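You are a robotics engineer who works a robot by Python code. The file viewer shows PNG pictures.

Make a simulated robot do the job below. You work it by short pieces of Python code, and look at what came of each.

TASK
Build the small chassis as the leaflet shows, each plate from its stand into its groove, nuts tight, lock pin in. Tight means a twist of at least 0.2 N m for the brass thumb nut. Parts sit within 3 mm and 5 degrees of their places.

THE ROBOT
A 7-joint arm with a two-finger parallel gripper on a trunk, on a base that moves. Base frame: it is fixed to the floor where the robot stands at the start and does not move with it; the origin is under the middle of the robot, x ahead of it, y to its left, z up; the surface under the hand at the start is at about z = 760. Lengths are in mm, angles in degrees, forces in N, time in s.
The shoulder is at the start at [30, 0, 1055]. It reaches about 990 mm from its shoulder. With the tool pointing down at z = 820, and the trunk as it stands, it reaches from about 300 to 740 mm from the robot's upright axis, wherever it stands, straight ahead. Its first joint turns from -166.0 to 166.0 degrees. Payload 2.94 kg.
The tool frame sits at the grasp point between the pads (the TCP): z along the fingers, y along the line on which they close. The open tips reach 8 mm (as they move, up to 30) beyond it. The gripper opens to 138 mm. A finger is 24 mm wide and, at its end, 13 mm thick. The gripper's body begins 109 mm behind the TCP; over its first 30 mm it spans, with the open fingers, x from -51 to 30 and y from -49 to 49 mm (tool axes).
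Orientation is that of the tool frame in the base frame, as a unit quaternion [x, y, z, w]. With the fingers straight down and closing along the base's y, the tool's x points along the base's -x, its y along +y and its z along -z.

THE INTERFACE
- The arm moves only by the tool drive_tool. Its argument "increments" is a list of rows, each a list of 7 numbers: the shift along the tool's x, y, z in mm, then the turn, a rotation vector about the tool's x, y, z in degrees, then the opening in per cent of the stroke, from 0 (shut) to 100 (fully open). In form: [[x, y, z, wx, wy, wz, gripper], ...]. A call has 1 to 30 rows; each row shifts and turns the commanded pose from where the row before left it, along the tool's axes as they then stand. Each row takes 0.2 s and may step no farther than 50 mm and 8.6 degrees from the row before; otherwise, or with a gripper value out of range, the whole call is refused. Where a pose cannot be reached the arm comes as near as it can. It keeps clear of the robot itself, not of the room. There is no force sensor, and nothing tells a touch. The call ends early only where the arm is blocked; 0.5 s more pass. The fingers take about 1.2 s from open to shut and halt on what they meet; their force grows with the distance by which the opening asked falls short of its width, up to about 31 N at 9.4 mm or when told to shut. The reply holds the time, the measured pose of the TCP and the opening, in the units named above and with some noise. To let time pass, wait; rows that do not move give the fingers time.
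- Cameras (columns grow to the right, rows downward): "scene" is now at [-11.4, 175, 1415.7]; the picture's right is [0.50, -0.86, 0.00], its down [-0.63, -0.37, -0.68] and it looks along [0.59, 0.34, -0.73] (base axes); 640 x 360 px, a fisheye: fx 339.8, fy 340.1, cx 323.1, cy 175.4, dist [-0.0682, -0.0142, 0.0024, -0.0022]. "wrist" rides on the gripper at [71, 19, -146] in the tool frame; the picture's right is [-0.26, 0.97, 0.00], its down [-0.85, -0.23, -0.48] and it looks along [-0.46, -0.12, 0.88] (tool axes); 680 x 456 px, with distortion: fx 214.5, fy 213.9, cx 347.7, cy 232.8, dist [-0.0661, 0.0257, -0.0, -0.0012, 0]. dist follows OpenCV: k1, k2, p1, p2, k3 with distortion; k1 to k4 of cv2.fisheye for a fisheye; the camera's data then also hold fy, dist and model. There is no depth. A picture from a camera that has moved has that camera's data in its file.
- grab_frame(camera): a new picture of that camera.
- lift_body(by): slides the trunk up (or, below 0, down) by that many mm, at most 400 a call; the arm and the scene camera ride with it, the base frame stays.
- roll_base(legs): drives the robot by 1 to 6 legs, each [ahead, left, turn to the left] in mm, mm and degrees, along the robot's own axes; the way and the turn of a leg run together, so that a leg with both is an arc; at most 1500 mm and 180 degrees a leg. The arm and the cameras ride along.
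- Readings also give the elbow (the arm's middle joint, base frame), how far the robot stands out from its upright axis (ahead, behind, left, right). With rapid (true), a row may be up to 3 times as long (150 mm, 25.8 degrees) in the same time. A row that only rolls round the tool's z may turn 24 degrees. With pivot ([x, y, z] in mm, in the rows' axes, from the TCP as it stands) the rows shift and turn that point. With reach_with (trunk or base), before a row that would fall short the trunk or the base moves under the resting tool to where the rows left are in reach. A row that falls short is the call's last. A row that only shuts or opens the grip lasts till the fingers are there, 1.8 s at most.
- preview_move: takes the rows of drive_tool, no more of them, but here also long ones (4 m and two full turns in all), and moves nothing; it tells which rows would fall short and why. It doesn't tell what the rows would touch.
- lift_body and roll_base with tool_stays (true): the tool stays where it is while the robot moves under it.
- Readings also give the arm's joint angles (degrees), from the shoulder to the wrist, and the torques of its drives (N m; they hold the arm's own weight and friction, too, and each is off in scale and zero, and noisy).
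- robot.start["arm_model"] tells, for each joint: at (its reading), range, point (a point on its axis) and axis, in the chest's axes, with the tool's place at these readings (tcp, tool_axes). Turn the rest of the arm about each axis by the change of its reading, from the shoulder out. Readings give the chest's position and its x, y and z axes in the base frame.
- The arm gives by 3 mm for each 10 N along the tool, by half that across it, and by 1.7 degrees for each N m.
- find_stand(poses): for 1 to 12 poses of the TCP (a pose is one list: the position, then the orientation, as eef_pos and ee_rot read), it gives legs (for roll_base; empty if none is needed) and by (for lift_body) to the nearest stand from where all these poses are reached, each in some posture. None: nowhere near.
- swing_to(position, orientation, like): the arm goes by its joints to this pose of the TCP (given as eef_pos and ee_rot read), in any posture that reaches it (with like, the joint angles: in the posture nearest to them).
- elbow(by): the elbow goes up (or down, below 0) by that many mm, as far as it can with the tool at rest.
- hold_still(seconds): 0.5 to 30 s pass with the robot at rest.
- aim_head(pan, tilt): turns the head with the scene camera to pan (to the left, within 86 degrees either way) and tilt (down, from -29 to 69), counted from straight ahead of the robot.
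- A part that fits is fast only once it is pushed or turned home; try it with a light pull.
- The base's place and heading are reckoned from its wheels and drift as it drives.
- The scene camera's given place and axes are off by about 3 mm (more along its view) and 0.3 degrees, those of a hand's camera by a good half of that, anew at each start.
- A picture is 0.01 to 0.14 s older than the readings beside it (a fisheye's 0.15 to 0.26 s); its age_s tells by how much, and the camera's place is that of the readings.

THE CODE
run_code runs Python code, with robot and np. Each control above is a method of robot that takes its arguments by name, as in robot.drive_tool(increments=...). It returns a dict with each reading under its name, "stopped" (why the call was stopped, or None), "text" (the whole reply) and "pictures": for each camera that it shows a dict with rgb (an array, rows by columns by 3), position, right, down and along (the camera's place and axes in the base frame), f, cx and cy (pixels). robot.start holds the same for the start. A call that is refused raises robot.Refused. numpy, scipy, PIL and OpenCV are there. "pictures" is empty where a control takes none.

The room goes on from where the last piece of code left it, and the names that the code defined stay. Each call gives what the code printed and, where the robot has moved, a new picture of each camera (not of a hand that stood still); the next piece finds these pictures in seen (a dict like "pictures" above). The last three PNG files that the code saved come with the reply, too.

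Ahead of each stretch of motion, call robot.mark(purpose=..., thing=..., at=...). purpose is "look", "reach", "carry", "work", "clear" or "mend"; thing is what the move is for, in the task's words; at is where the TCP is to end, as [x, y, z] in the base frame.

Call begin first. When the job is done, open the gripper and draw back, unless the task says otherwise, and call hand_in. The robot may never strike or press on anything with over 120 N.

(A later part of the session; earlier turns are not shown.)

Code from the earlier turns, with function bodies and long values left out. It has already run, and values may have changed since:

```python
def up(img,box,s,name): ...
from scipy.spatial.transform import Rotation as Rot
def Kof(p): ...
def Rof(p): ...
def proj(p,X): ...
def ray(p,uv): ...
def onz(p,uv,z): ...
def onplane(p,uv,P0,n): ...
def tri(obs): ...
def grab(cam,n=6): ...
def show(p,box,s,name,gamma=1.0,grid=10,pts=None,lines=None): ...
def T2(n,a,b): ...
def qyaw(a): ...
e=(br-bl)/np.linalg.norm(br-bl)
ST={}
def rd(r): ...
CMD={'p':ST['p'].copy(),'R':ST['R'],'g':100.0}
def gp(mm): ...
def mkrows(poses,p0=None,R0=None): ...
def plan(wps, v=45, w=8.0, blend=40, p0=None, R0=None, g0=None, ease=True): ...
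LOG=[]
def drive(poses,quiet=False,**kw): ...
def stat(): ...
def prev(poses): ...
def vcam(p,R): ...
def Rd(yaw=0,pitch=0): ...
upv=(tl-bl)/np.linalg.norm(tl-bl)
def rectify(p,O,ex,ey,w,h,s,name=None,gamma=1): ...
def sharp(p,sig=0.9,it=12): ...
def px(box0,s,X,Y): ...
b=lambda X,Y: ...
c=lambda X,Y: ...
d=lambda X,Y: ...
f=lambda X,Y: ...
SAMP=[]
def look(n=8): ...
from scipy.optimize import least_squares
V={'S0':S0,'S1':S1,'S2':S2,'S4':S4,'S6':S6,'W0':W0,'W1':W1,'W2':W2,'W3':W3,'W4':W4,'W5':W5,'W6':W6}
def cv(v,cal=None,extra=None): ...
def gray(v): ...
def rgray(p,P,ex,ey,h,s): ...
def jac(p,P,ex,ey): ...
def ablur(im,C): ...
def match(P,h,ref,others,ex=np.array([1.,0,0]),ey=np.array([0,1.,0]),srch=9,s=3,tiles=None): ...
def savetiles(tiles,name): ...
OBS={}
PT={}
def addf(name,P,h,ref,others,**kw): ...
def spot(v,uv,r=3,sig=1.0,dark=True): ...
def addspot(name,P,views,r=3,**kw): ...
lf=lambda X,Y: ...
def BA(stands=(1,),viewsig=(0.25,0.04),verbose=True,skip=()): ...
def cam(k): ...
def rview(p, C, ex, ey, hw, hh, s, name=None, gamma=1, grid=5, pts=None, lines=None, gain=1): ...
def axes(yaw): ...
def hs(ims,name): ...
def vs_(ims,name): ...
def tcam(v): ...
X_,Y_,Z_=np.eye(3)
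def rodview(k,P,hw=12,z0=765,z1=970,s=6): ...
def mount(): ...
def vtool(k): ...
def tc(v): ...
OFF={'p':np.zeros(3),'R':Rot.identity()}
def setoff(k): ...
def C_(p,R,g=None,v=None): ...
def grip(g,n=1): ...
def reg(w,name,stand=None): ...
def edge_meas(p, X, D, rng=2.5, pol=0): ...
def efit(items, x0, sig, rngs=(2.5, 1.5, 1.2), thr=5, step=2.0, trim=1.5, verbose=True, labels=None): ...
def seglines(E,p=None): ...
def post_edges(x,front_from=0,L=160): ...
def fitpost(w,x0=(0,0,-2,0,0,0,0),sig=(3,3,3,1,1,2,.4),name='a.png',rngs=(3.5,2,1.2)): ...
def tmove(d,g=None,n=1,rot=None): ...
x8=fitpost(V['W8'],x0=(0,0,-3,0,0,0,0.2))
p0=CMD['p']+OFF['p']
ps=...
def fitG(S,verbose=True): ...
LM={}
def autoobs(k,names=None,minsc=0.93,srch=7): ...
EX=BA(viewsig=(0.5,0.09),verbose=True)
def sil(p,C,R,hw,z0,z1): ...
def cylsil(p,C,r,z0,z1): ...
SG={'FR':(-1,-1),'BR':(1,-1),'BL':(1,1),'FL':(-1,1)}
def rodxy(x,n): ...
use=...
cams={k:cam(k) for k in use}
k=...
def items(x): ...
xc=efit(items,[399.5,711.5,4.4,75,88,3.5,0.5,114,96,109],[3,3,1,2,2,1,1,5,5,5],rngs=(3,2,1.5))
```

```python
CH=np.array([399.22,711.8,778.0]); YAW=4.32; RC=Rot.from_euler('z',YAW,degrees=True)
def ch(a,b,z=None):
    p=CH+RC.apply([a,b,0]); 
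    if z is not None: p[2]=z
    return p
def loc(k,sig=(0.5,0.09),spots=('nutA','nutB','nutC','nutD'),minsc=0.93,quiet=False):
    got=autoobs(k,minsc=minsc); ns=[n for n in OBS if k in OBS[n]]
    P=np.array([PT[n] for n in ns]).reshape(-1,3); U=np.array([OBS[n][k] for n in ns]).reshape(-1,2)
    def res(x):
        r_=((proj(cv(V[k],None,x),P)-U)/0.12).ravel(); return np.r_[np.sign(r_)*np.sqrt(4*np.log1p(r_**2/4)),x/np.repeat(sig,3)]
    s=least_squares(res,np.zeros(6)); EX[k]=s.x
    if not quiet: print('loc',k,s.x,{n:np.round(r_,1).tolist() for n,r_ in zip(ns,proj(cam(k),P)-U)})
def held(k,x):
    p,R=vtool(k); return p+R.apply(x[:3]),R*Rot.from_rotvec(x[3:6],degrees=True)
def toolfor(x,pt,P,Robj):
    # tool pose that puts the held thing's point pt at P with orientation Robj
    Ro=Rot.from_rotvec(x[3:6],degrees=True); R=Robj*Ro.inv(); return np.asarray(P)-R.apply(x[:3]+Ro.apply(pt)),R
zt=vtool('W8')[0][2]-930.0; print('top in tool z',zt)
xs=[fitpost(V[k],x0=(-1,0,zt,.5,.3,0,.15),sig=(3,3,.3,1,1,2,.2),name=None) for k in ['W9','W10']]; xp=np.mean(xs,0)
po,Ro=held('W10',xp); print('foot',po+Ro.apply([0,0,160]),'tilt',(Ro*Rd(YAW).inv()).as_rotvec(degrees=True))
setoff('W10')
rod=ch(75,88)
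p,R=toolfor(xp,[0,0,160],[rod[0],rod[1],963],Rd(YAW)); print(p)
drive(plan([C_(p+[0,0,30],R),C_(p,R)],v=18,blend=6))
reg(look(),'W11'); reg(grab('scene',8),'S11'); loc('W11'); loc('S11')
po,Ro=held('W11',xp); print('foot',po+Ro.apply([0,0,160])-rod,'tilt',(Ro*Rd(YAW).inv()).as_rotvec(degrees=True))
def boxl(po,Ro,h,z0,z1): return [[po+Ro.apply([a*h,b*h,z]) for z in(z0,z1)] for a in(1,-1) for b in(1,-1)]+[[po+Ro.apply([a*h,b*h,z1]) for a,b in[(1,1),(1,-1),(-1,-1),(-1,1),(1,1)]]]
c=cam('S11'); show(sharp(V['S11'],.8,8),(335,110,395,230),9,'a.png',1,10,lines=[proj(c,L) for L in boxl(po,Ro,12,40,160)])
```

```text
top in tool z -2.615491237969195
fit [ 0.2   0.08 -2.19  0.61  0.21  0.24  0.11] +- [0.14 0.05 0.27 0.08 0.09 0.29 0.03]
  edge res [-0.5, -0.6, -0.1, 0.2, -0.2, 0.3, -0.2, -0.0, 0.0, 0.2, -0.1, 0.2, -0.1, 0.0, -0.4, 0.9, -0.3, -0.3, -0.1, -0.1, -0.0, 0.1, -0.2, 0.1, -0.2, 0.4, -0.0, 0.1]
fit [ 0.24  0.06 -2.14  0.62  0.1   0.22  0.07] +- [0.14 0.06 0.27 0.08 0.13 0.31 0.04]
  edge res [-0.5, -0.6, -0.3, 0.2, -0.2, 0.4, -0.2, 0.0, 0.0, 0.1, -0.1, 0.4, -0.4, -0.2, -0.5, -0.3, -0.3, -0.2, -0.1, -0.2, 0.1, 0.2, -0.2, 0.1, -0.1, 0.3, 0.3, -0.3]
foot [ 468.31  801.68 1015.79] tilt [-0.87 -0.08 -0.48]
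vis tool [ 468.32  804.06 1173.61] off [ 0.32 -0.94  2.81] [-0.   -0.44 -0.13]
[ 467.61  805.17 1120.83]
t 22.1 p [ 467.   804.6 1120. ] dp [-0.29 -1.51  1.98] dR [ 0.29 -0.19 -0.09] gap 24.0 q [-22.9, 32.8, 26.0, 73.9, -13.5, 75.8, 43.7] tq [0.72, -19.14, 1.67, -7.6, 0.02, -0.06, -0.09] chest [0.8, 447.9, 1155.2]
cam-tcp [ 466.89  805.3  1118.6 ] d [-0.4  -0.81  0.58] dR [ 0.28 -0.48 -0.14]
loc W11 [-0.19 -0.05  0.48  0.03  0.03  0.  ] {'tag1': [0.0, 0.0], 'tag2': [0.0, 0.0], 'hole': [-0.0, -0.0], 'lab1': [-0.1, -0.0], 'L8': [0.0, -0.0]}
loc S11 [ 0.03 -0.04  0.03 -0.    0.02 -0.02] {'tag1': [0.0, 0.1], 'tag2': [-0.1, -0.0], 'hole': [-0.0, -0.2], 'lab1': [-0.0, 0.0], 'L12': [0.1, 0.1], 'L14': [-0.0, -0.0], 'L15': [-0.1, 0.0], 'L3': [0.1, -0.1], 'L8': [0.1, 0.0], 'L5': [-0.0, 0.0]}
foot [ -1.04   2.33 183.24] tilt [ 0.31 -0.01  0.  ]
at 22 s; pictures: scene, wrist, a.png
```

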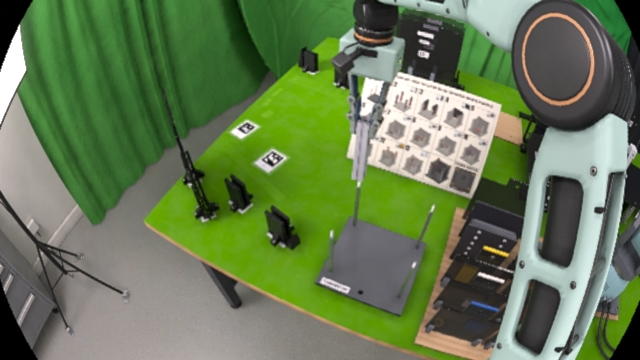

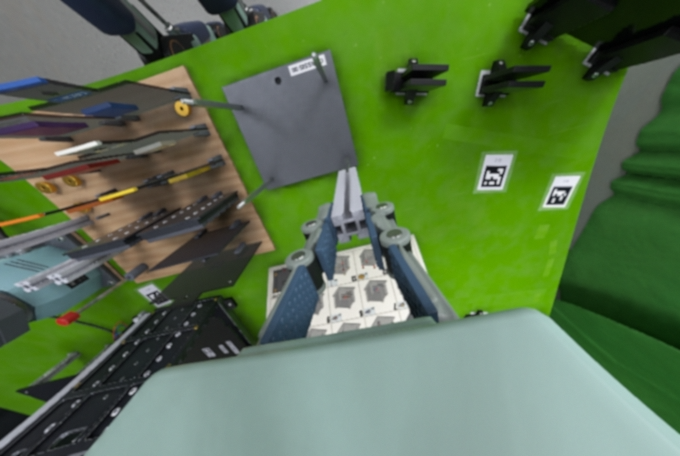

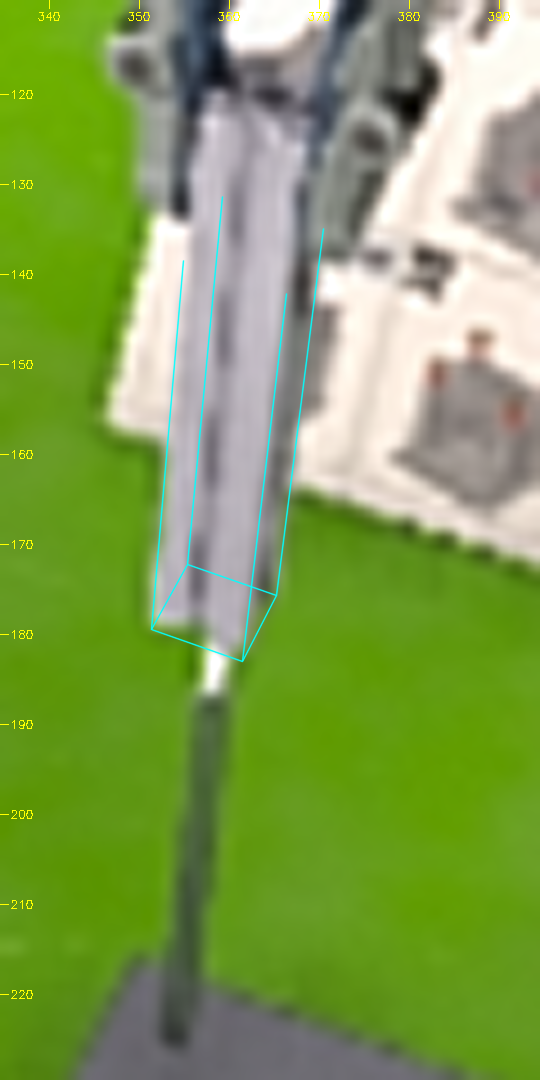

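```python
NV=[12]
def vlook(scene=False,n=8,quiet=False):
    k='W%d'%NV[0]; reg(look(n),k); loc(k,quiet=quiet)
    if scene: s='S%d'%NV[0]; reg(grab('scene',8),s); loc(s,quiet=True)
    NV[0]+=1; setoff(k); return k
def report(k,x,pt,P,Robj):
    po,Ro=held(k,x); d=po+Ro.apply(pt)-np.asarray(P); t=(Ro*Robj.inv()).as_rotvec(degrees=True); print('err (chassis axes)',RC.inv().apply(d),'tilt',RC.inv().apply(t)); return d,t
setoff('W11')
p,R=toolfor(xp,[0,0,160],[rod[0],rod[1],957.5],Rd(YAW))
drive(plan([C_(p,R)]))
k=vlook(); report(k,xp,[0,0,160],[rod[0],rod[1],954],Rd(YAW));
```

```text
vis tool [ 466.53  806.63 1119.07] off [-0.76  0.52  1.04] [ 0.31 -0.45 -0.13]
t 22.7 p [ 469.6  804.3 1115.3] dp [ 1.23 -0.35  1.01] dR [-0.21 -0.   -0.09] gap 24.0 q [-23.3, 33.6, 25.7, 73.3, -14.0, 76.3, 43.8] tq [-0.42, -18.87, 1.89, -7.97, -0.02, 0.13, 0.01] chest [1.1, 448.2, 1155.2]
cam-tcp [ 468.98  805.23 1114.46] d [0.62 0.59 0.17] dR [-0.15 -0.18 -0.18]
loc W12 [-0.   -0.4  -0.21 -0.03  0.01  0.04] {'tag1': [-0.0, -0.0], 'tag2': [0.0, 0.0], 'hole': [0.1, 0.0], 'lab1': [-0.1, 0.0], 'L8': [-0.0, -0.0]}
vis tool [ 468.86  806.11 1114.24] off [ 0.49  1.46 -0.05] [-0.18 -0.17 -0.14]
err (chassis axes) [ 0.44 -0.46  2.42] tilt [-0.47  0.32 -0.01]
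at 23 s; pictures: scene, wrist
```

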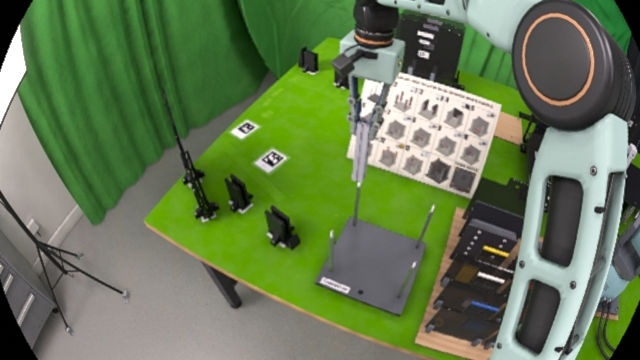

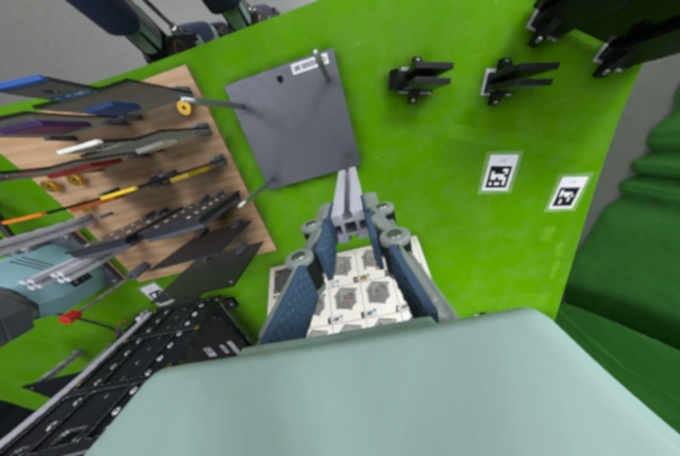

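```python
drive(plan([(CMD['p']+[-0.2,0.3,-29],None,None)],v=8))
k=vlook(); report(k,xp,[0,0,160],[rod[0],rod[1],933],Rd(YAW));
x_=fitpost(V[k],x0=xp,sig=(3,3,.5,1,1,2,.2),name=None)
```

```text
t 24.0 p [ 467.8  805.  1085.2] dp [-0.37  0.05 -0.09] dR [-0.09 -0.11 -0.09] gap 24.0 q [-23.3, 34.5, 25.2, 76.7, -14.4, 72.0, 44.2] tq [0.35, -19.72, 2.1, -7.47, 0.13, -0.04, -0.06] chest [0.8, 447.8, 1155.2]
cam-tcp [ 468.28  804.34 1085.69] d [ 0.12 -0.61  0.41] dR [-0.14 -0.29 -0.13]
loc W13 [ 0.1  -0.11 -0.54  0.02  0.04  0.02] {'tag1': [-0.0, -0.0], 'tag2': [0.0, 0.0], 'hole': [0.0, 0.1], 'lab1': [-0.0, -0.0], 'L8': [-0.0, -0.1]}
vis tool [ 468.18  805.61 1085.1 ] off [ 0.02  0.66 -0.19] [-0.12 -0.25 -0.1 ]
err (chassis axes) [-0.03 -0.74 -5.73] tilt [-0.41  0.23  0.03]
fit [-0.11 -0.01 -1.72  0.53  0.26  0.31  0.12] +- [0.19 0.07 0.38 0.08 0.1  0.29 0.04]
  edge res [-0.2, -0.5, -0.4, 0.2, 0.0, 0.5, -0.2, -0.0, 0.1, 0.4, 0.0, 0.2, 0.3, 0.1, -0.1, -0.6, -0.4, -0.3, -0.1, 0.3, -0.1, 0.1, -0.2, -0.0, -0.1, 0.3, -0.0, 0.1]
at 24 s; pictures: scene, wrist
```

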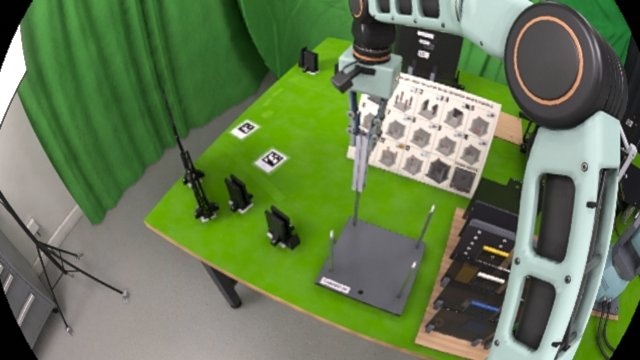

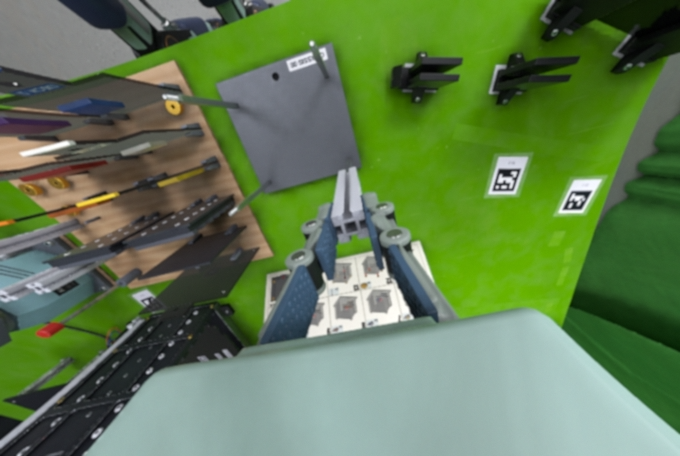

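```python
p,R=toolfor(xp,[0,0,160],[rod[0],rod[1],777],Rd(YAW))
R=Rot.from_rotvec([-0.15,0.1,0],degrees=True)*R
drive(plan([C_(p+[0,0,110],R,0,16),C_(p+[0,0,12],R,0,24),C_(p,R,0,8)],blend=3))
k=vlook(); report(k,xp,[0,0,160],[rod[0],rod[1],778],Rd(YAW));
show(sharp(V[k],.9,8),(290,150,420,280),7,'a.png',1,10)
```

```text
t 26.3 p [468.5 803.  936.3] dp [ 0.91 -1.51  1.28] dR [-0.01 -0.34 -0.07] gap 24.0 q [-24.1, 44.2, 22.6, 86.5, -19.2, 52.7, 47.8] tq [-1.38, -19.1, 4.05, -5.29, 0.93, -0.01, -0.12] chest [1.0, 447.7, 1155.3]
cam-tcp [467.56 803.62 936.33] d [-0.03 -0.89  1.31] dR [ 0.06 -0.38 -0.06]
loc W14 [ 0.48  0.26 -1.15 -0.03 -0.04 -0.07] {'tag1': [-0.1, -0.0], 'tag2': [0.0, 0.0], 'hole': [0.3, 0.1], 'lab1': [-0.0, -0.1]}
vis tool [468.04 805.   935.25] off [0.45 0.5  0.23] [ 0.03 -0.42 -0.12]
err (chassis axes) [ 0.6  -0.22 -0.58] tilt [-0.01 -0.07 -0.02]
at 26 s; pictures: scene, wrist, a.png
```

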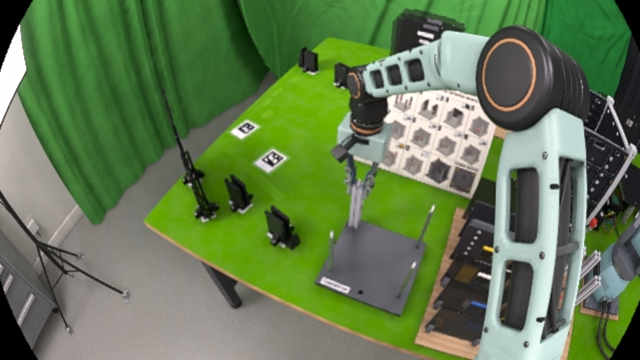

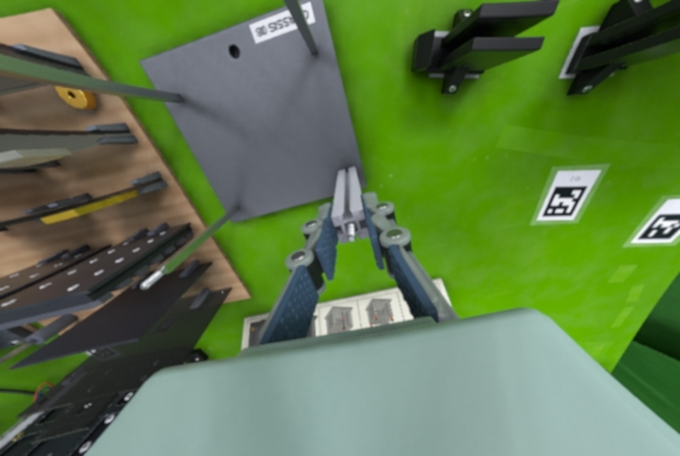

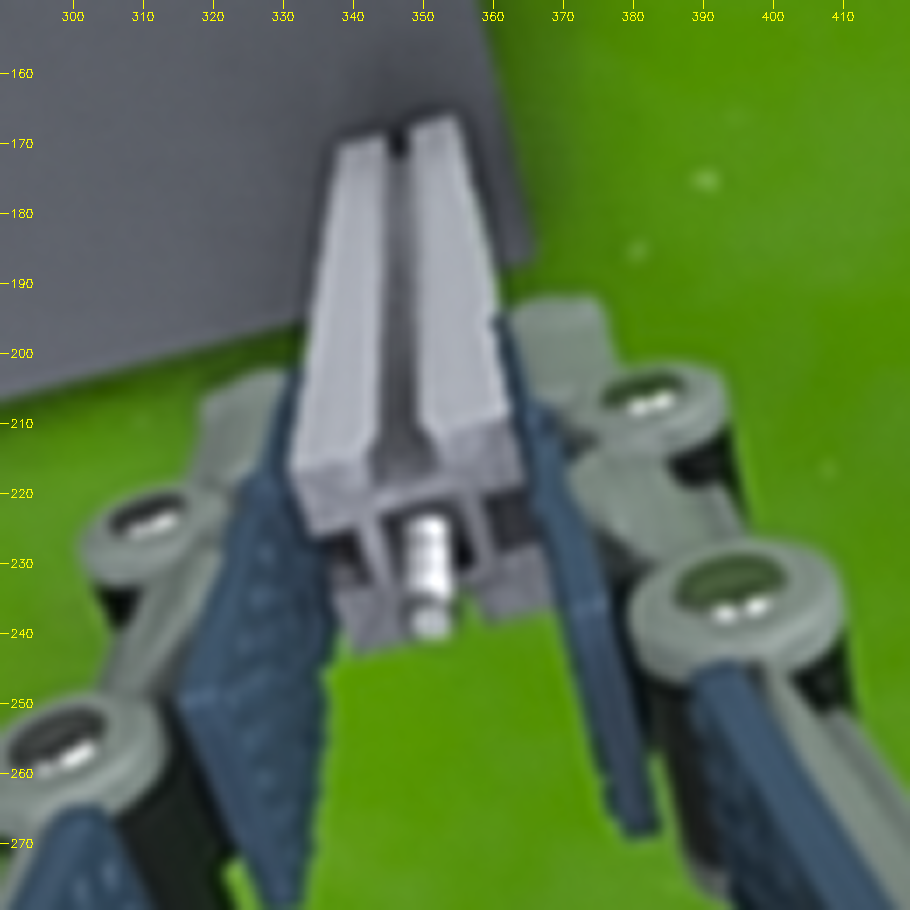

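```python
robot.mark(purpose='work',thing='first post',at=[467,805,934])
drive([(CMD['p']+[0,0,-3],CMD['R'],0.0)])
FREE_EXCL={len(LOG)-1,len(LOG)-2}
robot.mark(purpose='clear',thing='first post',at=[467,805,1010])
drive([(CMD['p']+[0,0,2.5],CMD['R'],gp(30)),(CMD['p']+[0,0,3],CMD['R'],gp(40))],quiet=True)
P3=PT['P3'].copy(); print(P3)
robot.mark(purpose='reach',thing='second post',at=[P3[0],P3[1],927])
OFF['p']=np.array([0.,-0.5,-1.0]); OFF['R']=Rot.from_rotvec([0.25,-0.3,0.15],degrees=True)
p0=CMD['p'].copy()
ps=plan([(p0+[0,0,95],None,gp(40),35),C_([P3[0]-6,P3[1]+45,1025],Rd(4.5),gp(40)),C_([P3[0],P3[1],975],Rd(4.5),gp(40),30)],v=48,blend=[25,25])
drive(ps)
LM.pop('P3'); 
k=vlook()
x_=fitpost(V[k],x0=(0,0,45,0,0,0,.15),sig=(3,3,1.,1,1,2,.2),name='a.png')
```

```text
t 26.7 p [468.6 802.9 936.2] dp [ 1.01 -1.61  4.18] dR [-0.01 -0.34 -0.07] gap 24.0 q [-24.1, 44.3, 22.6, 86.4, -19.2, 52.8, 47.7] tq [-1.47, -15.27, 2.77, -4.45, 0.67, -0.02, -0.07] chest [0.4, 446.9, 1155.7]
[563.94 187.6  930.21]
t 31.7 p [564.1 189.  974.7] dp [ 0.16  0.9  -1.3 ] dR [ 0.13 -0.08  0.24] gap 40.5 q [34.9, 44.4, 15.1, 76.5, -12.2, 60.8, -22.8] tq [-0.16, -21.22, 0.88, -6.77, -0.1, -0.05, -0.01] chest [0.6, 447.3, 1155.9]
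cam-tcp [564.47 188.02 975.65] d [ 0.53 -0.08 -0.35] dR [ 0.1  -0.23  0.29]
loc W15 [0. 0. 0. 0. 0. 0.] {}
vis tool [564.37 189.32 975.65] off [ 0.42  1.22 -0.35] [ 0.1  -0.23  0.29]
fit [-0.76 -1.63 45.09  0.36 -0.87  0.37  0.25] +- [0.28 0.1  0.72 0.11 0.17 0.34 0.05]
  edge res [-0.2, 0.0, -0.1, 0.2, -0.2, -0.0, 0.2, 0.3, 0.2, 0.1, -0.1, -0.1, 0.0, 0.0, -0.2, 0.1, -0.1, -0.0, 0.0, 0.1, -0.3, 0.1, -0.0, -0.0, -0.1, 0.2, -0.0, 0.0]
at 32 s; pictures: scene, wrist, a.png
```

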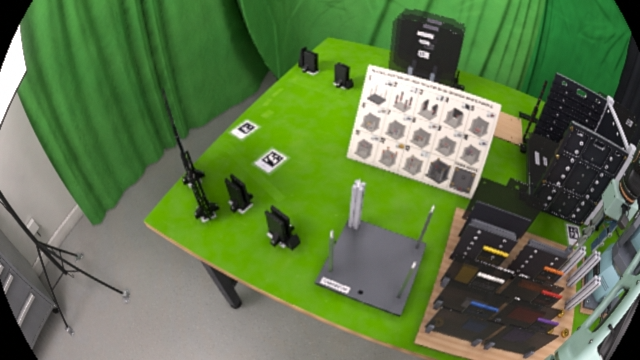

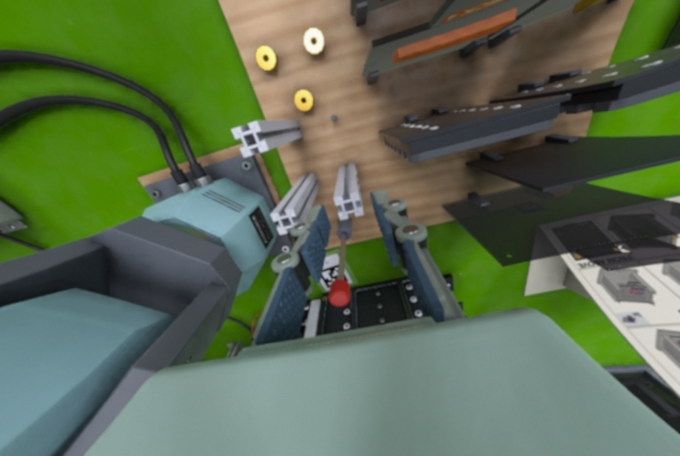

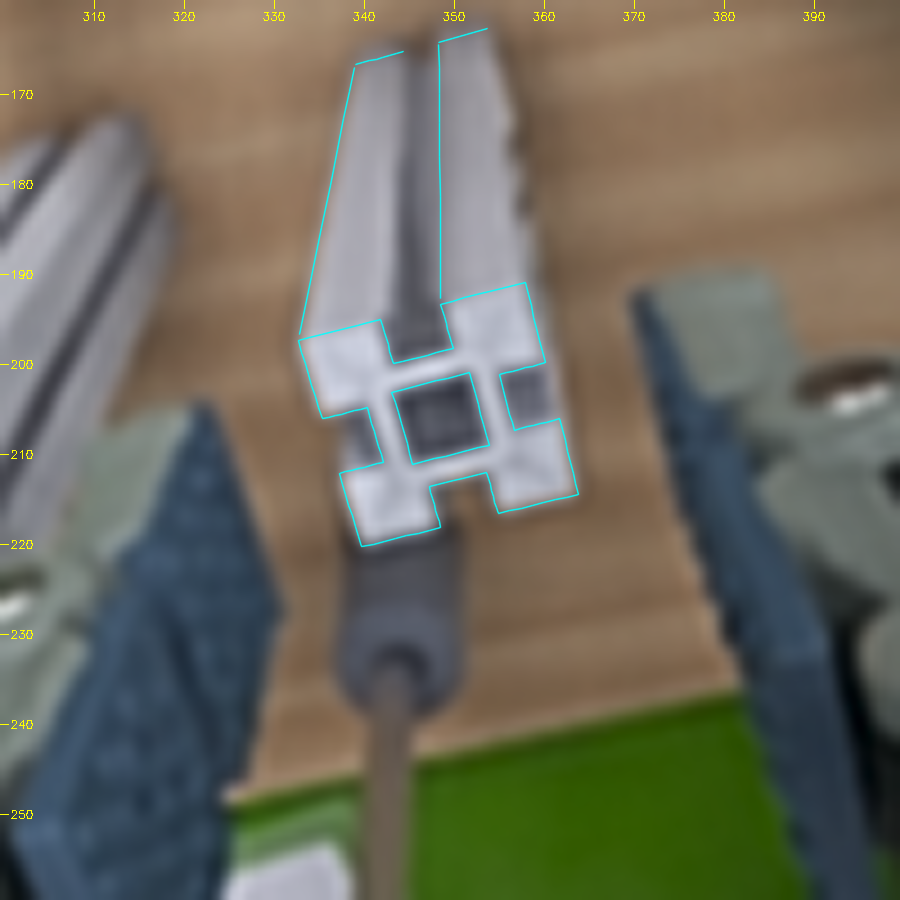

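```python
def takepost(x_):
    po,Ro=held(k,x_); print('post',po)
    tgt=np.r_[po[:2],927.3]
    drive(plan([C_(tgt+[0,0,30],Rd(4.5),gp(38)),C_(tgt,Rd(4.5),gp(34))],v=20,blend=4)+[C_(tgt,Rd(4.5),0.0)])
    w=look(); return w
def carrypost(n,via=None):
    global rod,xp,k
    rod=ch(SG[n][0]*75,SG[n][1]*88); robot.mark(purpose='carry',thing='post',at=[rod[0],rod[1],936])
    p0=CMD['p'].copy(); OFF['p']=np.array([0.,0.5,1.0]); OFF['R']=Rot.from_rotvec([0.0,-0.35,-0.12],degrees=True)
    d=np.r_[rod[:2]-p0[:2],0]; d/=np.linalg.norm(d)
    drive(plan([(np.r_[p0[:2],1145],None,0),C_(np.r_[rod[:2],1150]-d*30,Rd(YAW),0),C_([rod[0],rod[1],1128],Rd(YAW),0,25)],v=46,blend=[25,15]))
    k=vlook(scene=True); xp=fitpost(V[k],x0=(0,0,zt,0,0,0,.12),sig=(3,3,.3,1,1,2,.2),name='a.png'); report(k,xp,[0,0,160],[rod[0],rod[1],954],Rd(YAW))
w=takepost(x_); zt=w['tp'][2]-930.2; print('zt',zt)
assert 23<ST['gap']<25
carrypost('BR')
```

```text
post [565.21 187.64 930.56]
t 33.5 p [563.8 185.6 928. ] dp [-0.99 -0.82  0.35] dR [-0.03  0.22 -0.08] gap 24.2 q [35.3, 48.6, 15.6, 77.5, -14.4, 56.2, -21.0] tq [-0.26, -22.05, 1.56, -6.43, 0.0, 0.08, -0.03] chest [0.7, 447.3, 1155.6]
cam-tcp [564.94 185.2  928.03] d [ 0.15 -1.22  0.37] dR [ 0.02 -0.   -0.04]
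zt -2.1731469985609237
t 37.3 p [ 481.2  630.2 1124.7] dp [ 0.56  1.   -2.3 ] dR [-0.01 -0.01  0.15] gap 24.2 q [0.2, 20.5, 29.0, 91.7, -10.3, 70.8, 25.9] tq [0.53, -14.61, 1.48, -7.53, 0.09, -0.03, -0.09] chest [0.8, 447.3, 1155.4]
cam-tcp [ 481.86  629.79 1124.59] d [ 1.22  0.59 -2.41] dR [-0.1  -0.24  0.16]
loc W16 [-0.13  0.32  0.04 -0.02  0.02  0.02] {'tag0': [-0.1, 0.1], 'tag1': [-0.1, 0.1], 'tag2': [0.0, 0.0], 'hole': [0.0, -0.1], 'lab1': [-0.0, -0.0], 'P2': [0.1, 0.0], 'L11': [0.0, -0.0], 'L12': [0.0, -0.0]}
vis tool [ 481.57  631.39 1124.6 ] off [ 0.93  2.19 -2.4 ] [-0.12 -0.22  0.17]
fit [-0.92 -0.14 -1.96  0.04  0.11  0.07  0.15] +- [0.15 0.06 0.27 0.1  0.1  0.31 0.04]
  edge res [-0.7, -0.7, 0.0, 0.3, -0.1, 0.4, -0.2, -0.0, -0.0, 0.3, -0.1, 0.1, 0.2, 0.1, -0.5, 0.5, -0.3, -0.3, -0.3, 0.1, -0.2, 0.2, -0.2, 0.0, -0.1, 0.6, 0.1, 0.1]
err (chassis axes) [ 1.29  1.08 12.56] tilt [-0.14  0.25  0.22]
at 37 s; pictures: scene, wrist, a.png
```

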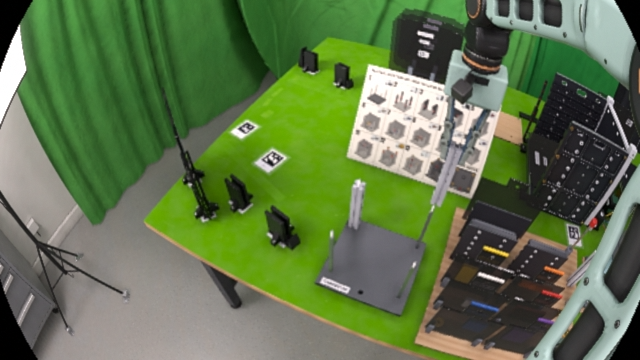

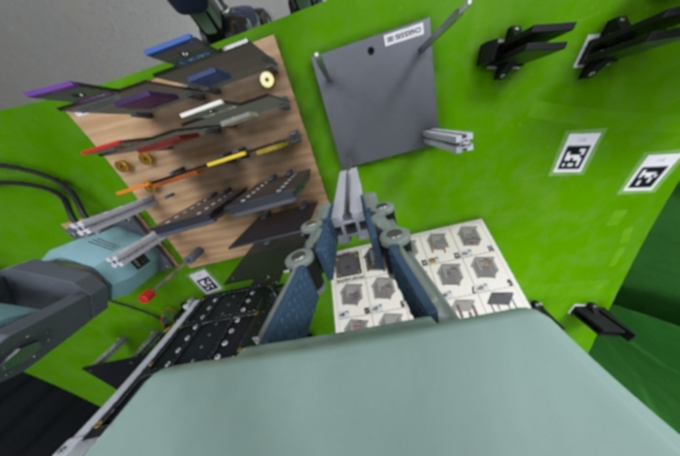

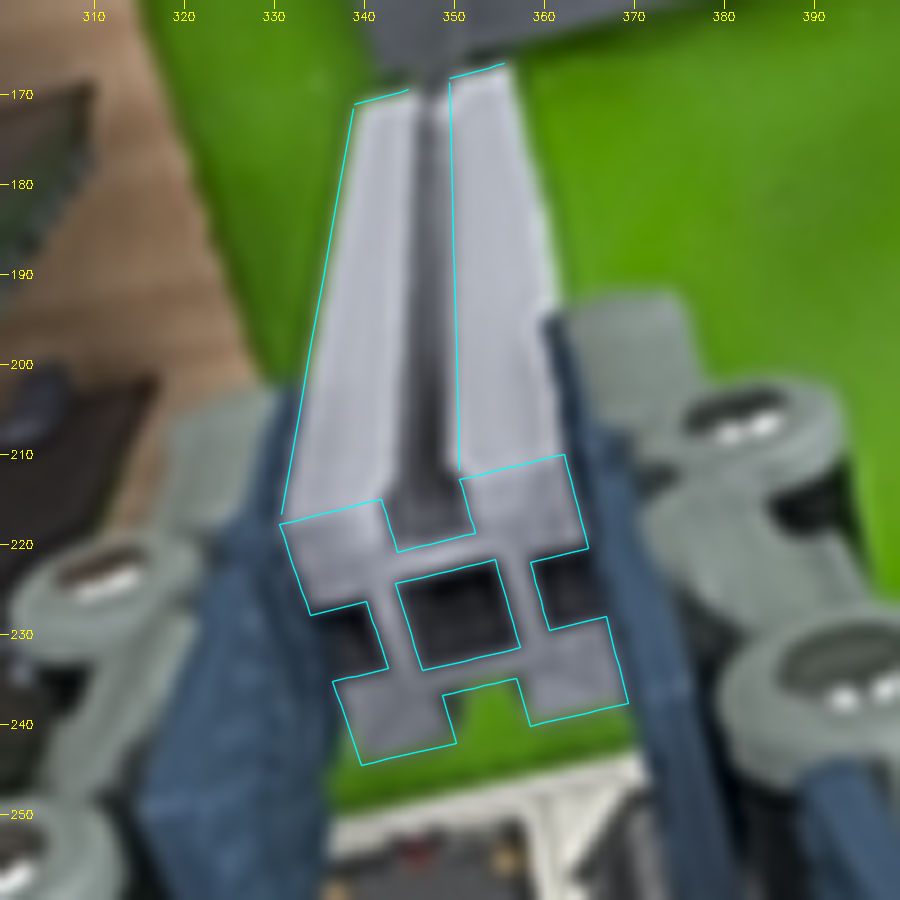

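```python
def footerr(z): return report(k,xp,[0,0,160],[rod[0],rod[1],z],Rd(YAW))
def startpost():
    global k
    d,t=footerr(957)
    drive(plan([(CMD['p']-d,None,None)],v=12)); k=vlook(quiet=True); d,t=footerr(928)
    if np.hypot(*d[:2])>1.4: print('not centred'); return False
    drive(plan([(CMD['p']-d*[0.7,0.7,1],None,None)],v=9)); k=vlook(quiet=True); d,t=footerr(928)
    return abs(d[2])<2
ok=startpost(); print(ok)
```

```text
err (chassis axes) [1.29 1.08 9.56] tilt [-0.14  0.25  0.22]
t 37.9 p [ 480.6  628.1 1115.2] dp [ 1.17  0.07 -2.24] dR [-0.01 -0.01  0.15] gap 24.2 q [0.4, 20.7, 28.8, 92.9, -10.4, 69.4, 25.8] tq [0.47, -15.51, 1.43, -7.58, 0.12, 0.02, -0.08] chest [0.9, 447.3, 1155.4]
cam-tcp [ 479.28  628.2  1115.08] d [-0.15  0.17 -2.36] dR [ 0.01 -0.17  0.18]
vis tool [ 479.91  629.53 1115.05] off [ 0.48  1.5  -2.38] [-0.03 -0.29  0.18]
err (chassis axes) [-0.29 -0.43 29.02] tilt [-0.07  0.17  0.23]
t 39.3 p [ 479.1  628.9 1087.3] dp [-0.52  0.56 -1.12] dR [-0.11 -0.47  0.15] gap 24.2 q [0.0, 21.5, 28.3, 96.3, -11.2, 64.9, 26.6] tq [-0.27, -14.12, 1.61, -6.87, 0.43, 0.43, -0.1] chest [1.2, 447.5, 1154.5]
cam-tcp [ 480.23  628.72 1089.26] d [0.61 0.38 0.84] dR [-0.1  -0.62  0.19]
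vis tool [ 479.44  629.61 1088.58] off [-0.18  1.27  0.16] [-0.07 -0.54  0.18]
err (chassis axes) [-0.09 -0.47  2.55] tilt [-0.12 -0.07  0.23]
False
at 39 s; pictures: scene, wrist
```

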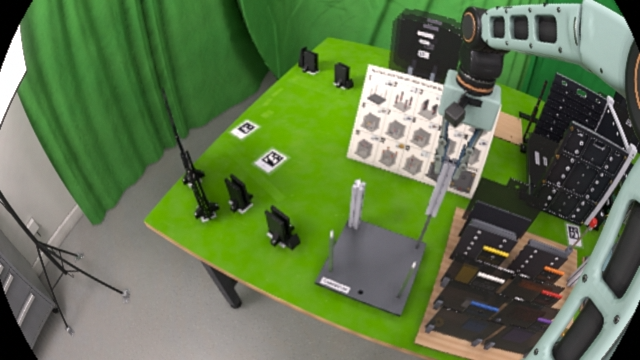

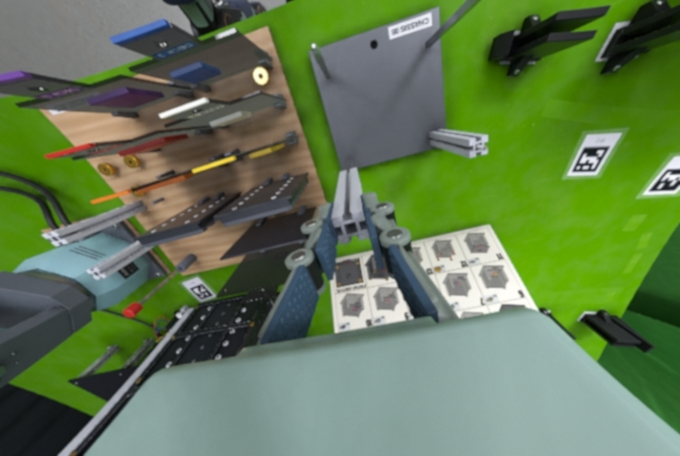

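```python
AM=robot.start['arm_model']; A0=np.array(AM['at']); AP=np.array(AM['point']); AA=np.array(AM['axis']); AA/=np.linalg.norm(AA,axis=1,keepdims=True); ARNG=np.array(AM['range'])
def fk(q):
    R=np.eye(3); t=np.zeros(3); Ps=[];As=[];Rs=[]
    for i in range(7):
        Ps.append(R@AP[i]+t); As.append(R@AA[i]); Ri=Rot.from_rotvec(AA[i]*np.radians(q[i]-A0[i])).as_matrix()
        t=t+R@(AP[i]-Ri@AP[i]); R=R@Ri; Rs.append(R)
    return R@np.array(AM['tcp'])+t,R@np.array(AM['tool_axes']).T,np.array(Ps),np.array(As),Rs
def Jac(q,pt=None):
    p,R,Ps,As,Rs=fk(q); p=p if pt is None else p+R@np.asarray(pt,float)
    return np.vstack([np.cross(As,p-Ps).T/1000,As.T])
def greg(q):
    p,R,Ps,As,Rs=fk(q); g=np.array([0,0,9.81]); Y=np.zeros((7,28))
    for l in range(7):
        for j in range(l+1):
            Y[j,4*l]=As[j]@np.cross((Ps[l]-Ps[j])/1000,g)
            for a in range(3): Y[j,4*l+1+a]=As[j]@np.cross(Rs[l][:,a],g)
    return Y
print([ (i,l[3]['t']) for i,l in enumerate(LOG)])
FREE_EXCL|={len(LOG)-1,5,13}
def fitgrav(verbose=False):
    global TH,TOFF,TSC
    D=[(l[3]['joint angles'],l[3]['joint torques']) for i,l in enumerate(LOG) if i not in FREE_EXCL]+[(robot.start['joint angles'],robot.start['joint torques'])]
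    Y=np.array([greg(q) for q,_ in D]); T=np.array([t for _,t in D]); sg=np.array([.3,.4,.25,.2,.06,.08,.05])
    def res(x): 
        r_=((Y@x[:28])*(1+x[35:])+x[28:35]-T)/sg; r_=np.sign(r_)*np.sqrt(4*np.log1p(r_**2/4)); return np.r_[r_.ravel(),x[:28]/np.tile([2,.15,.15,.15],7),x[28:35]/.2,x[35:]/.03]
    x0=np.linalg.lstsq(np.vstack([(Y/sg[None,:,None]).reshape(-1,28),np.diag(1/np.tile([2,.15,.15,.15],7))]),np.r_[(T/sg).ravel(),np.zeros(28)],rcond=None)[0]
    s=least_squares(res,np.r_[x0,np.zeros(14)]); TH,TOFF,TSC=s.x[:28],s.x[28:35],1+s.x[35:]
    if verbose: print((Y@TH*TSC+TOFF-T).round(2))
def force(r=None,pt=(0,0,0),full=False):
    r=r or ST['r']; q=r['joint angles']; d=np.array(r['joint torques'])-(greg(q)@TH*TSC+TOFF); sg=np.array([.3,.4,.25,.2,.06,.08,.05]); J=Jac(q,pt)
    A=np.vstack([-J.T/sg[:,None],np.diag([1/50]*3+[1/(3 if full else .15)]*3)]); w=np.linalg.lstsq(A,np.r_[d/sg,np.zeros(6)],rcond=None)[0]
    print('force on tool (chassis axes)',RC.inv().apply(w[:3]).round(1),'moment',RC.inv().apply(w[3:]).round(2),'dtq',d.round(2)); return w
fitgrav(True)
for i in sorted(FREE_EXCL): print(i,end=' '); force(LOG[i][3],(0,0,158))
x_=fitpost(V[k],x0=xp,sig=(3,3,.5,1,1,2,.2),name=None)
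```

```text
[(0, 7.7), (1, 9.5), (2, 11.9), (3, 13.8), (4, 15.0), (5, 15.7), (6, 19.9), (7, 21.0), (8, 22.1), (9, 22.7), (10, 24.0), (11, 26.3), (12, 26.7), (13, 27.4), (14, 31.7), (15, 33.5), (16, 37.3), (17, 37.9), (18, 39.3)]
[[ 0.21 -0.53  0.33 -0.1   0.06  0.04 -0.01]
 [ 0.13 -0.27 -0.18 -0.05  0.02  0.02 -0.04]
 [ 0.21 -0.46  0.27  0.19  0.08 -0.08 -0.05]
 [ 0.27  0.01 -0.07  0.04  0.03  0.05 -0.  ]
 [-0.12  0.41  0.12  0.06 -0.05  0.05 -0.04]
 [-0.29  0.34 -0.07 -0.09 -0.05  0.01  0.07]
 [-0.17 -0.06 -0.27 -0.12 -0.02  0.    0.06]
 [-0.65  0.23  0.23 -0.04  0.05  0.02  0.05]
 [ 0.49 -0.25  0.01  0.36  0.08 -0.15 -0.05]
 [-0.28  0.51 -0.17  0.01 -0.07  0.02  0.02]
 [ 0.23 -0.18  0.27 -0.19  0.04  0.06 -0.03]
 [ 0.33  0.16 -0.28 -0.15 -0.06 -0.06 -0.01]
 [-0.46 -0.26 -0.06  0.03 -0.07  0.04  0.05]
 [-0.4   0.63 -0.01  0.14 -0.09 -0.01  0.04]
 [-0.07 -0.15  0.22  0.04  0.03 -0.07 -0.  ]]
5 force on tool (chassis axes) [-0.4  0.1 -0.2] moment [ 0.03 -0.18  0.04] dtq [-0.41  0.77  0.11 -0.62 -0.04  0.03  0.06]
11 force on tool (chassis axes) [ 2.1 -1.8  1.3] moment [ 0.02  0.02 -0.08] dtq [-1.45  1.32  1.92  0.98  0.87  0.03 -0.08]
12 force on tool (chassis axes) [ 1.1 -1.7  7.1] moment [ 0.14 -0.07 -0.03] dtq [-1.54  5.17  0.64  1.81  0.61  0.02 -0.03]
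13 force on tool (chassis axes) [ 0.  -0.2  0. ] moment [ 0.01 -0.   -0.  ] dtq [ 0.09  0.13  0.28 -0.04  0.02 -0.04  0.  ]
18 force on tool (chassis axes) [ 1.1 -0.3 -0.1] moment [-0.07 -0.1  -0.04] dtq [-0.34  0.82  0.17  0.37  0.41  0.44 -0.06]
fit [-1.18 -0.18 -1.44  0.13  0.13  0.01  0.16] +- [0.2  0.06 0.39 0.1  0.1  0.32 0.04]
  edge res [-0.6, -0.4, 0.1, 0.4, -0.0, 0.4, -0.2, 0.1, -0.1, 0.3, -0.1, 0.1, 0.2, 0.1, -0.6, 0.2, -0.3, -0.4, -0.3, 0.1, -0.3, 0.2, -0.1, 0.1, -0.2, 0.5, 0.1, 0.1]
at 39 s; pictures: none, as the robot has not moved
```

```python
def contact(): FREE_EXCL.add(len(LOG)-1)
drive(plan([(CMD['p']+[0.3,0.2,-7],None,None)],v=8)); contact(); w=force(pt=(0,0,158))
def finishpost():
    global k
    zf=927.3-160+ (CMD['p'][2]+OFF['p'][2]) -927.3 - xp[2]
    p,R=toolfor(xp,[0,0,160],[rod[0],rod[1],775.5],Rd(YAW)); p=p-OFF['p']
    drive(plan([(p+[0,0,105],None,0,18),(p+[0,0,12],None,0,26),(p,None,0,8)],blend=3)); contact(); w=force(pt=(0,0,80))
    k=vlook(quiet=True); d,t=footerr(778); return d,w
if w[2]<4: d,w=finishpost()
```

```text
t 39.9 p [ 478.9  628.3 1080.6] dp [-1.02 -0.24 -0.82] dR [-0.11 -0.47  0.15] gap 24.2 q [-0.3, 22.0, 28.1, 96.9, -11.5, 63.9, 26.9] tq [-0.72, -13.62, 1.64, -7.01, 0.31, 0.35, 0.0] chest [0.9, 447.4, 1154.5]
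force on tool (chassis axes) [ 0.7 -0.6  0.3] moment [ 0.08 -0.1   0.03] dtq [-0.79  1.42  0.18  0.16  0.29  0.35  0.04]
t 41.9 p [480.8 628.5 935.8] dp [0.91 0.   2.43] dR [-0.23 -0.24  0.03] gap 24.2 q [-3.4, 34.6, 24.3, 104.7, -19.4, 44.8, 33.0] tq [-1.18, -12.13, 1.78, -3.43, 0.34, 0.41, -0.03] chest [0.9, 447.8, 1153.8]
force on tool (chassis axes) [ 1.1 -1.2  7.7] moment [ 0.19 -0.15 -0.  ] dtq [-1.25  5.09 -0.04  2.13  0.31  0.42  0.01]
cam-tcp [480.53 628.23 935.68] d [ 0.64 -0.26  2.31] dR [-0.14 -0.47  0.11]
vis tool [480.64 629.73 935.92] off [0.75 1.24 2.55] [-0.1  -0.52  0.11]
err (chassis axes) [ 1.07 -0.5  -0.11] tilt [-0.15 -0.05  0.16]
at 42 s; pictures: scene, wrist
```

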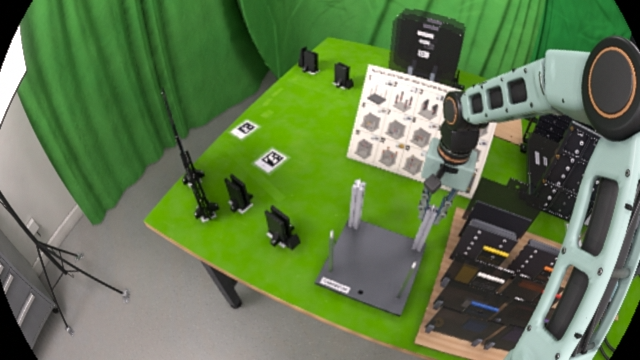

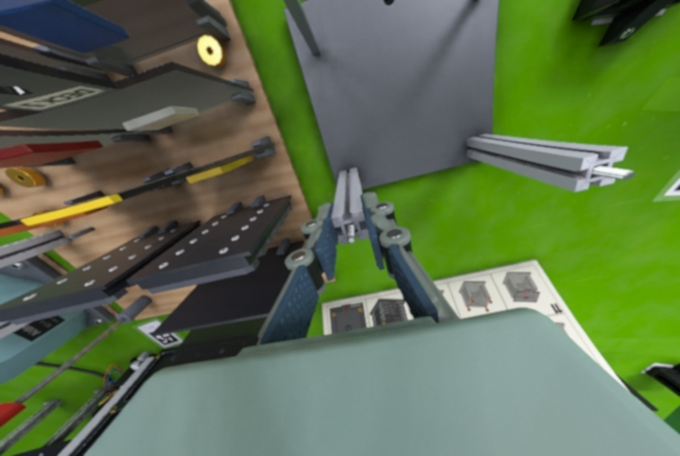

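```python
P2=onz(cam('W6'),(284.5,221),930.0); P4=P2+PT['P3']-PT['P1']; print(P2,P4)
show(V['W6'],(0,180,340,456),3,'a.png',0.8,20); show(V['W15'],(0,130,340,456),3,'b.png',0.8,20); show(V['W5'],(0,130,200,400),4,'c.png',0.8,20)
```

```text
[489.46 116.04 930.  ] [569.08 122.22 930.18]
at 42 s; pictures: a.png, b.png, c.png
```

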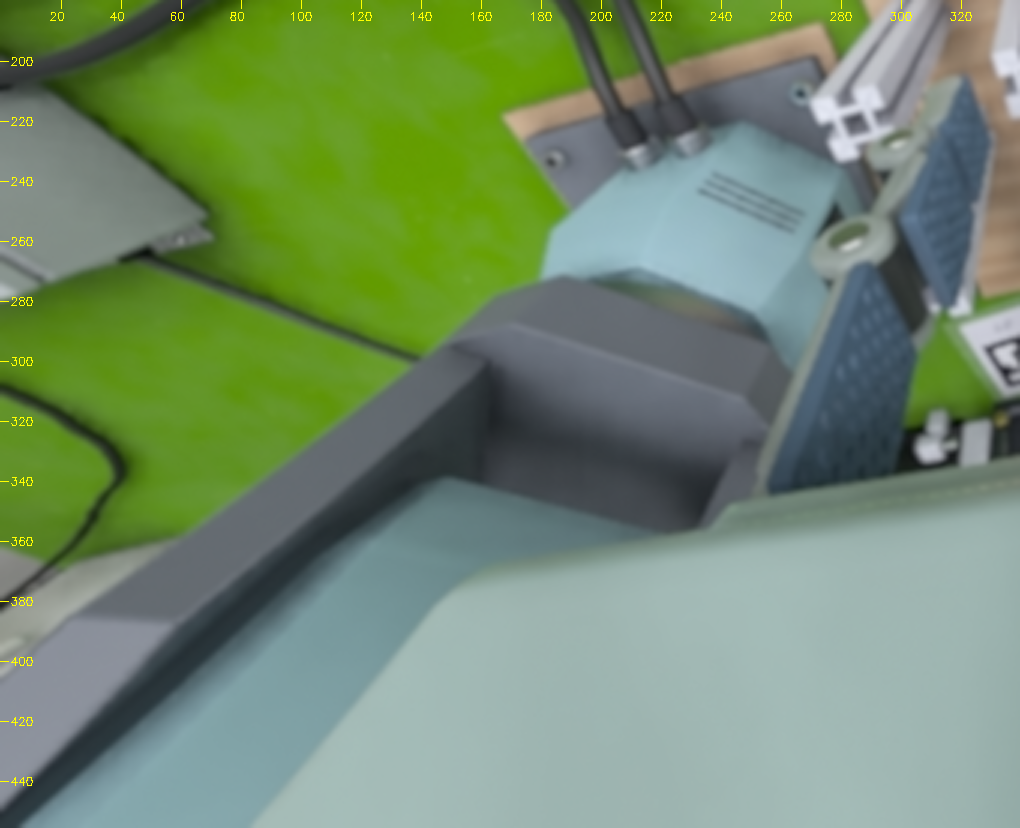

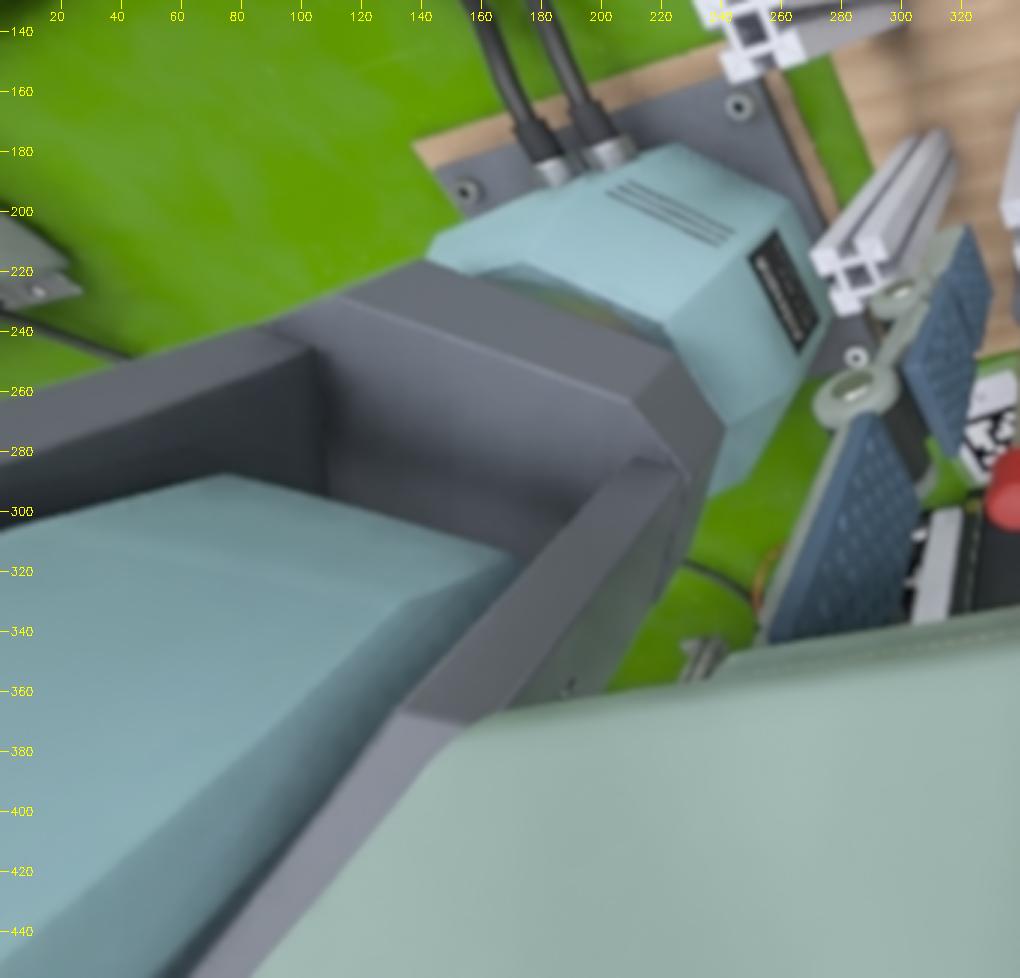

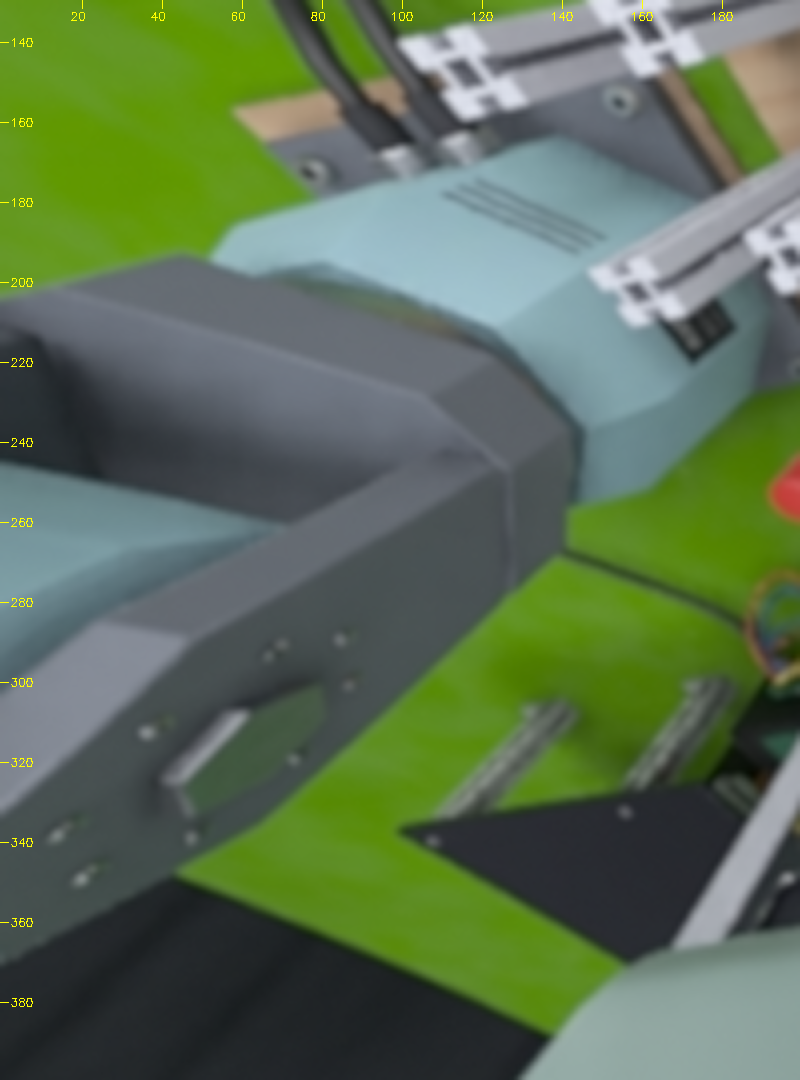

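```python
for n,a_,b_ in [('corner',(156,371),(47,289)),('corner2',(132,366),(26,285)),('low',(229,287),(127,246)),('low2',(209,262),(106,228))]:
    print(n,*tri([(cam('W15'),a_),(cam('W5'),b_)]))
```

```text
corner [ 614.29   46.45 1045.91] [array([ 0.8, -0.8]), array([-0.7,  0.4])]
corner2 [ 603.09   38.92 1047.83] [array([ 1.1, -0.9]), array([-1. ,  0.4])]
low [626.29  43.18 949.56] [array([ 0.2, -0.5]), array([-0.1,  0.4])]
low2 [590.2   38.77 950.76] [array([ 0.1, -0.7]), array([-0.1,  0.5])]
at 42 s; pictures: none, as the robot has not moved
```

```python
def nextpost(P,name):
    global k,x_
    robot.mark(purpose='clear',thing='post',at=[CMD['p'][0],CMD['p'][1],1020])
    drive([(CMD['p']+[0,0,2.0],CMD['R'],gp(30)),(CMD['p']+[0,0,3],CMD['R'],gp(40))],quiet=True); contact()
    robot.mark(purpose='reach',thing=name,at=[P[0],P[1],927])
    OFF['p']=np.array([0.3,0.,-0.7]); OFF['R']=Rot.from_rotvec([0.15,-0.2,0.15],degrees=True)
    p0=CMD['p'].copy(); d=np.r_[p0[:2]-P[:2],0]; d/=np.linalg.norm(d)
    drive(plan([(p0+[0,0,100],None,gp(40),35),C_(np.r_[P[:2],1030]+45*d,Rd(4.5),gp(40)),C_([P[0],P[1],975],Rd(4.5),gp(40),30)],v=48,blend=[25,25]))
    k=vlook()
    x_=fitpost(V[k],x0=(0,0,vtool(k)[0][2]-930.2,0,0,0,.15),sig=(3,3,.7,1,1,2,.2),name='a.png')
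LM.pop('P2')
nextpost(P2,'third post')
```

```text
t 46.4 p [489.9 116.2 978.3] dp [0.74 0.16 2.6 ] dR [ 0.03 -0.09  0.12] gap 40.3 q [46.5, 40.2, 16.4, 84.0, -12.6, 57.6, -31.7] tq [-0.25, -20.26, 1.01, -6.67, -0.11, -0.01, 0.02] chest [1.5, 447.1, 1155.4]
cam-tcp [489.44 117.1  977.22] d [0.28 1.06 1.52] dR [ 0.11 -0.28  0.21]
loc W20 [-0.11 -0.2   0.18 -0.01 -0.01 -0.01] {'tag0': [-0.1, 0.0], 'L15': [0.0, -0.0]}
vis tool [489.25 118.15 977.42] off [0.1  2.11 1.72] [ 0.1 -0.3  0.2]
fit [ 0.11 -0.72 47.33  0.21 -0.52  0.28  0.27] +- [0.23 0.09 0.59 0.13 0.14 0.35 0.05]
  edge res [-0.2, -0.1, -0.2, 0.1, -0.2, -0.1, -0.0, 0.5, -0.1, 0.1, -0.1, 0.0, -0.0, -0.1, -0.1, 0.5, -0.1, -0.1, 0.1, 0.1, -0.1, 0.0, -0.1, 0.0, -0.1, 0.2, -0.1, 0.1]
at 46 s; pictures: scene, wrist, a.png
```

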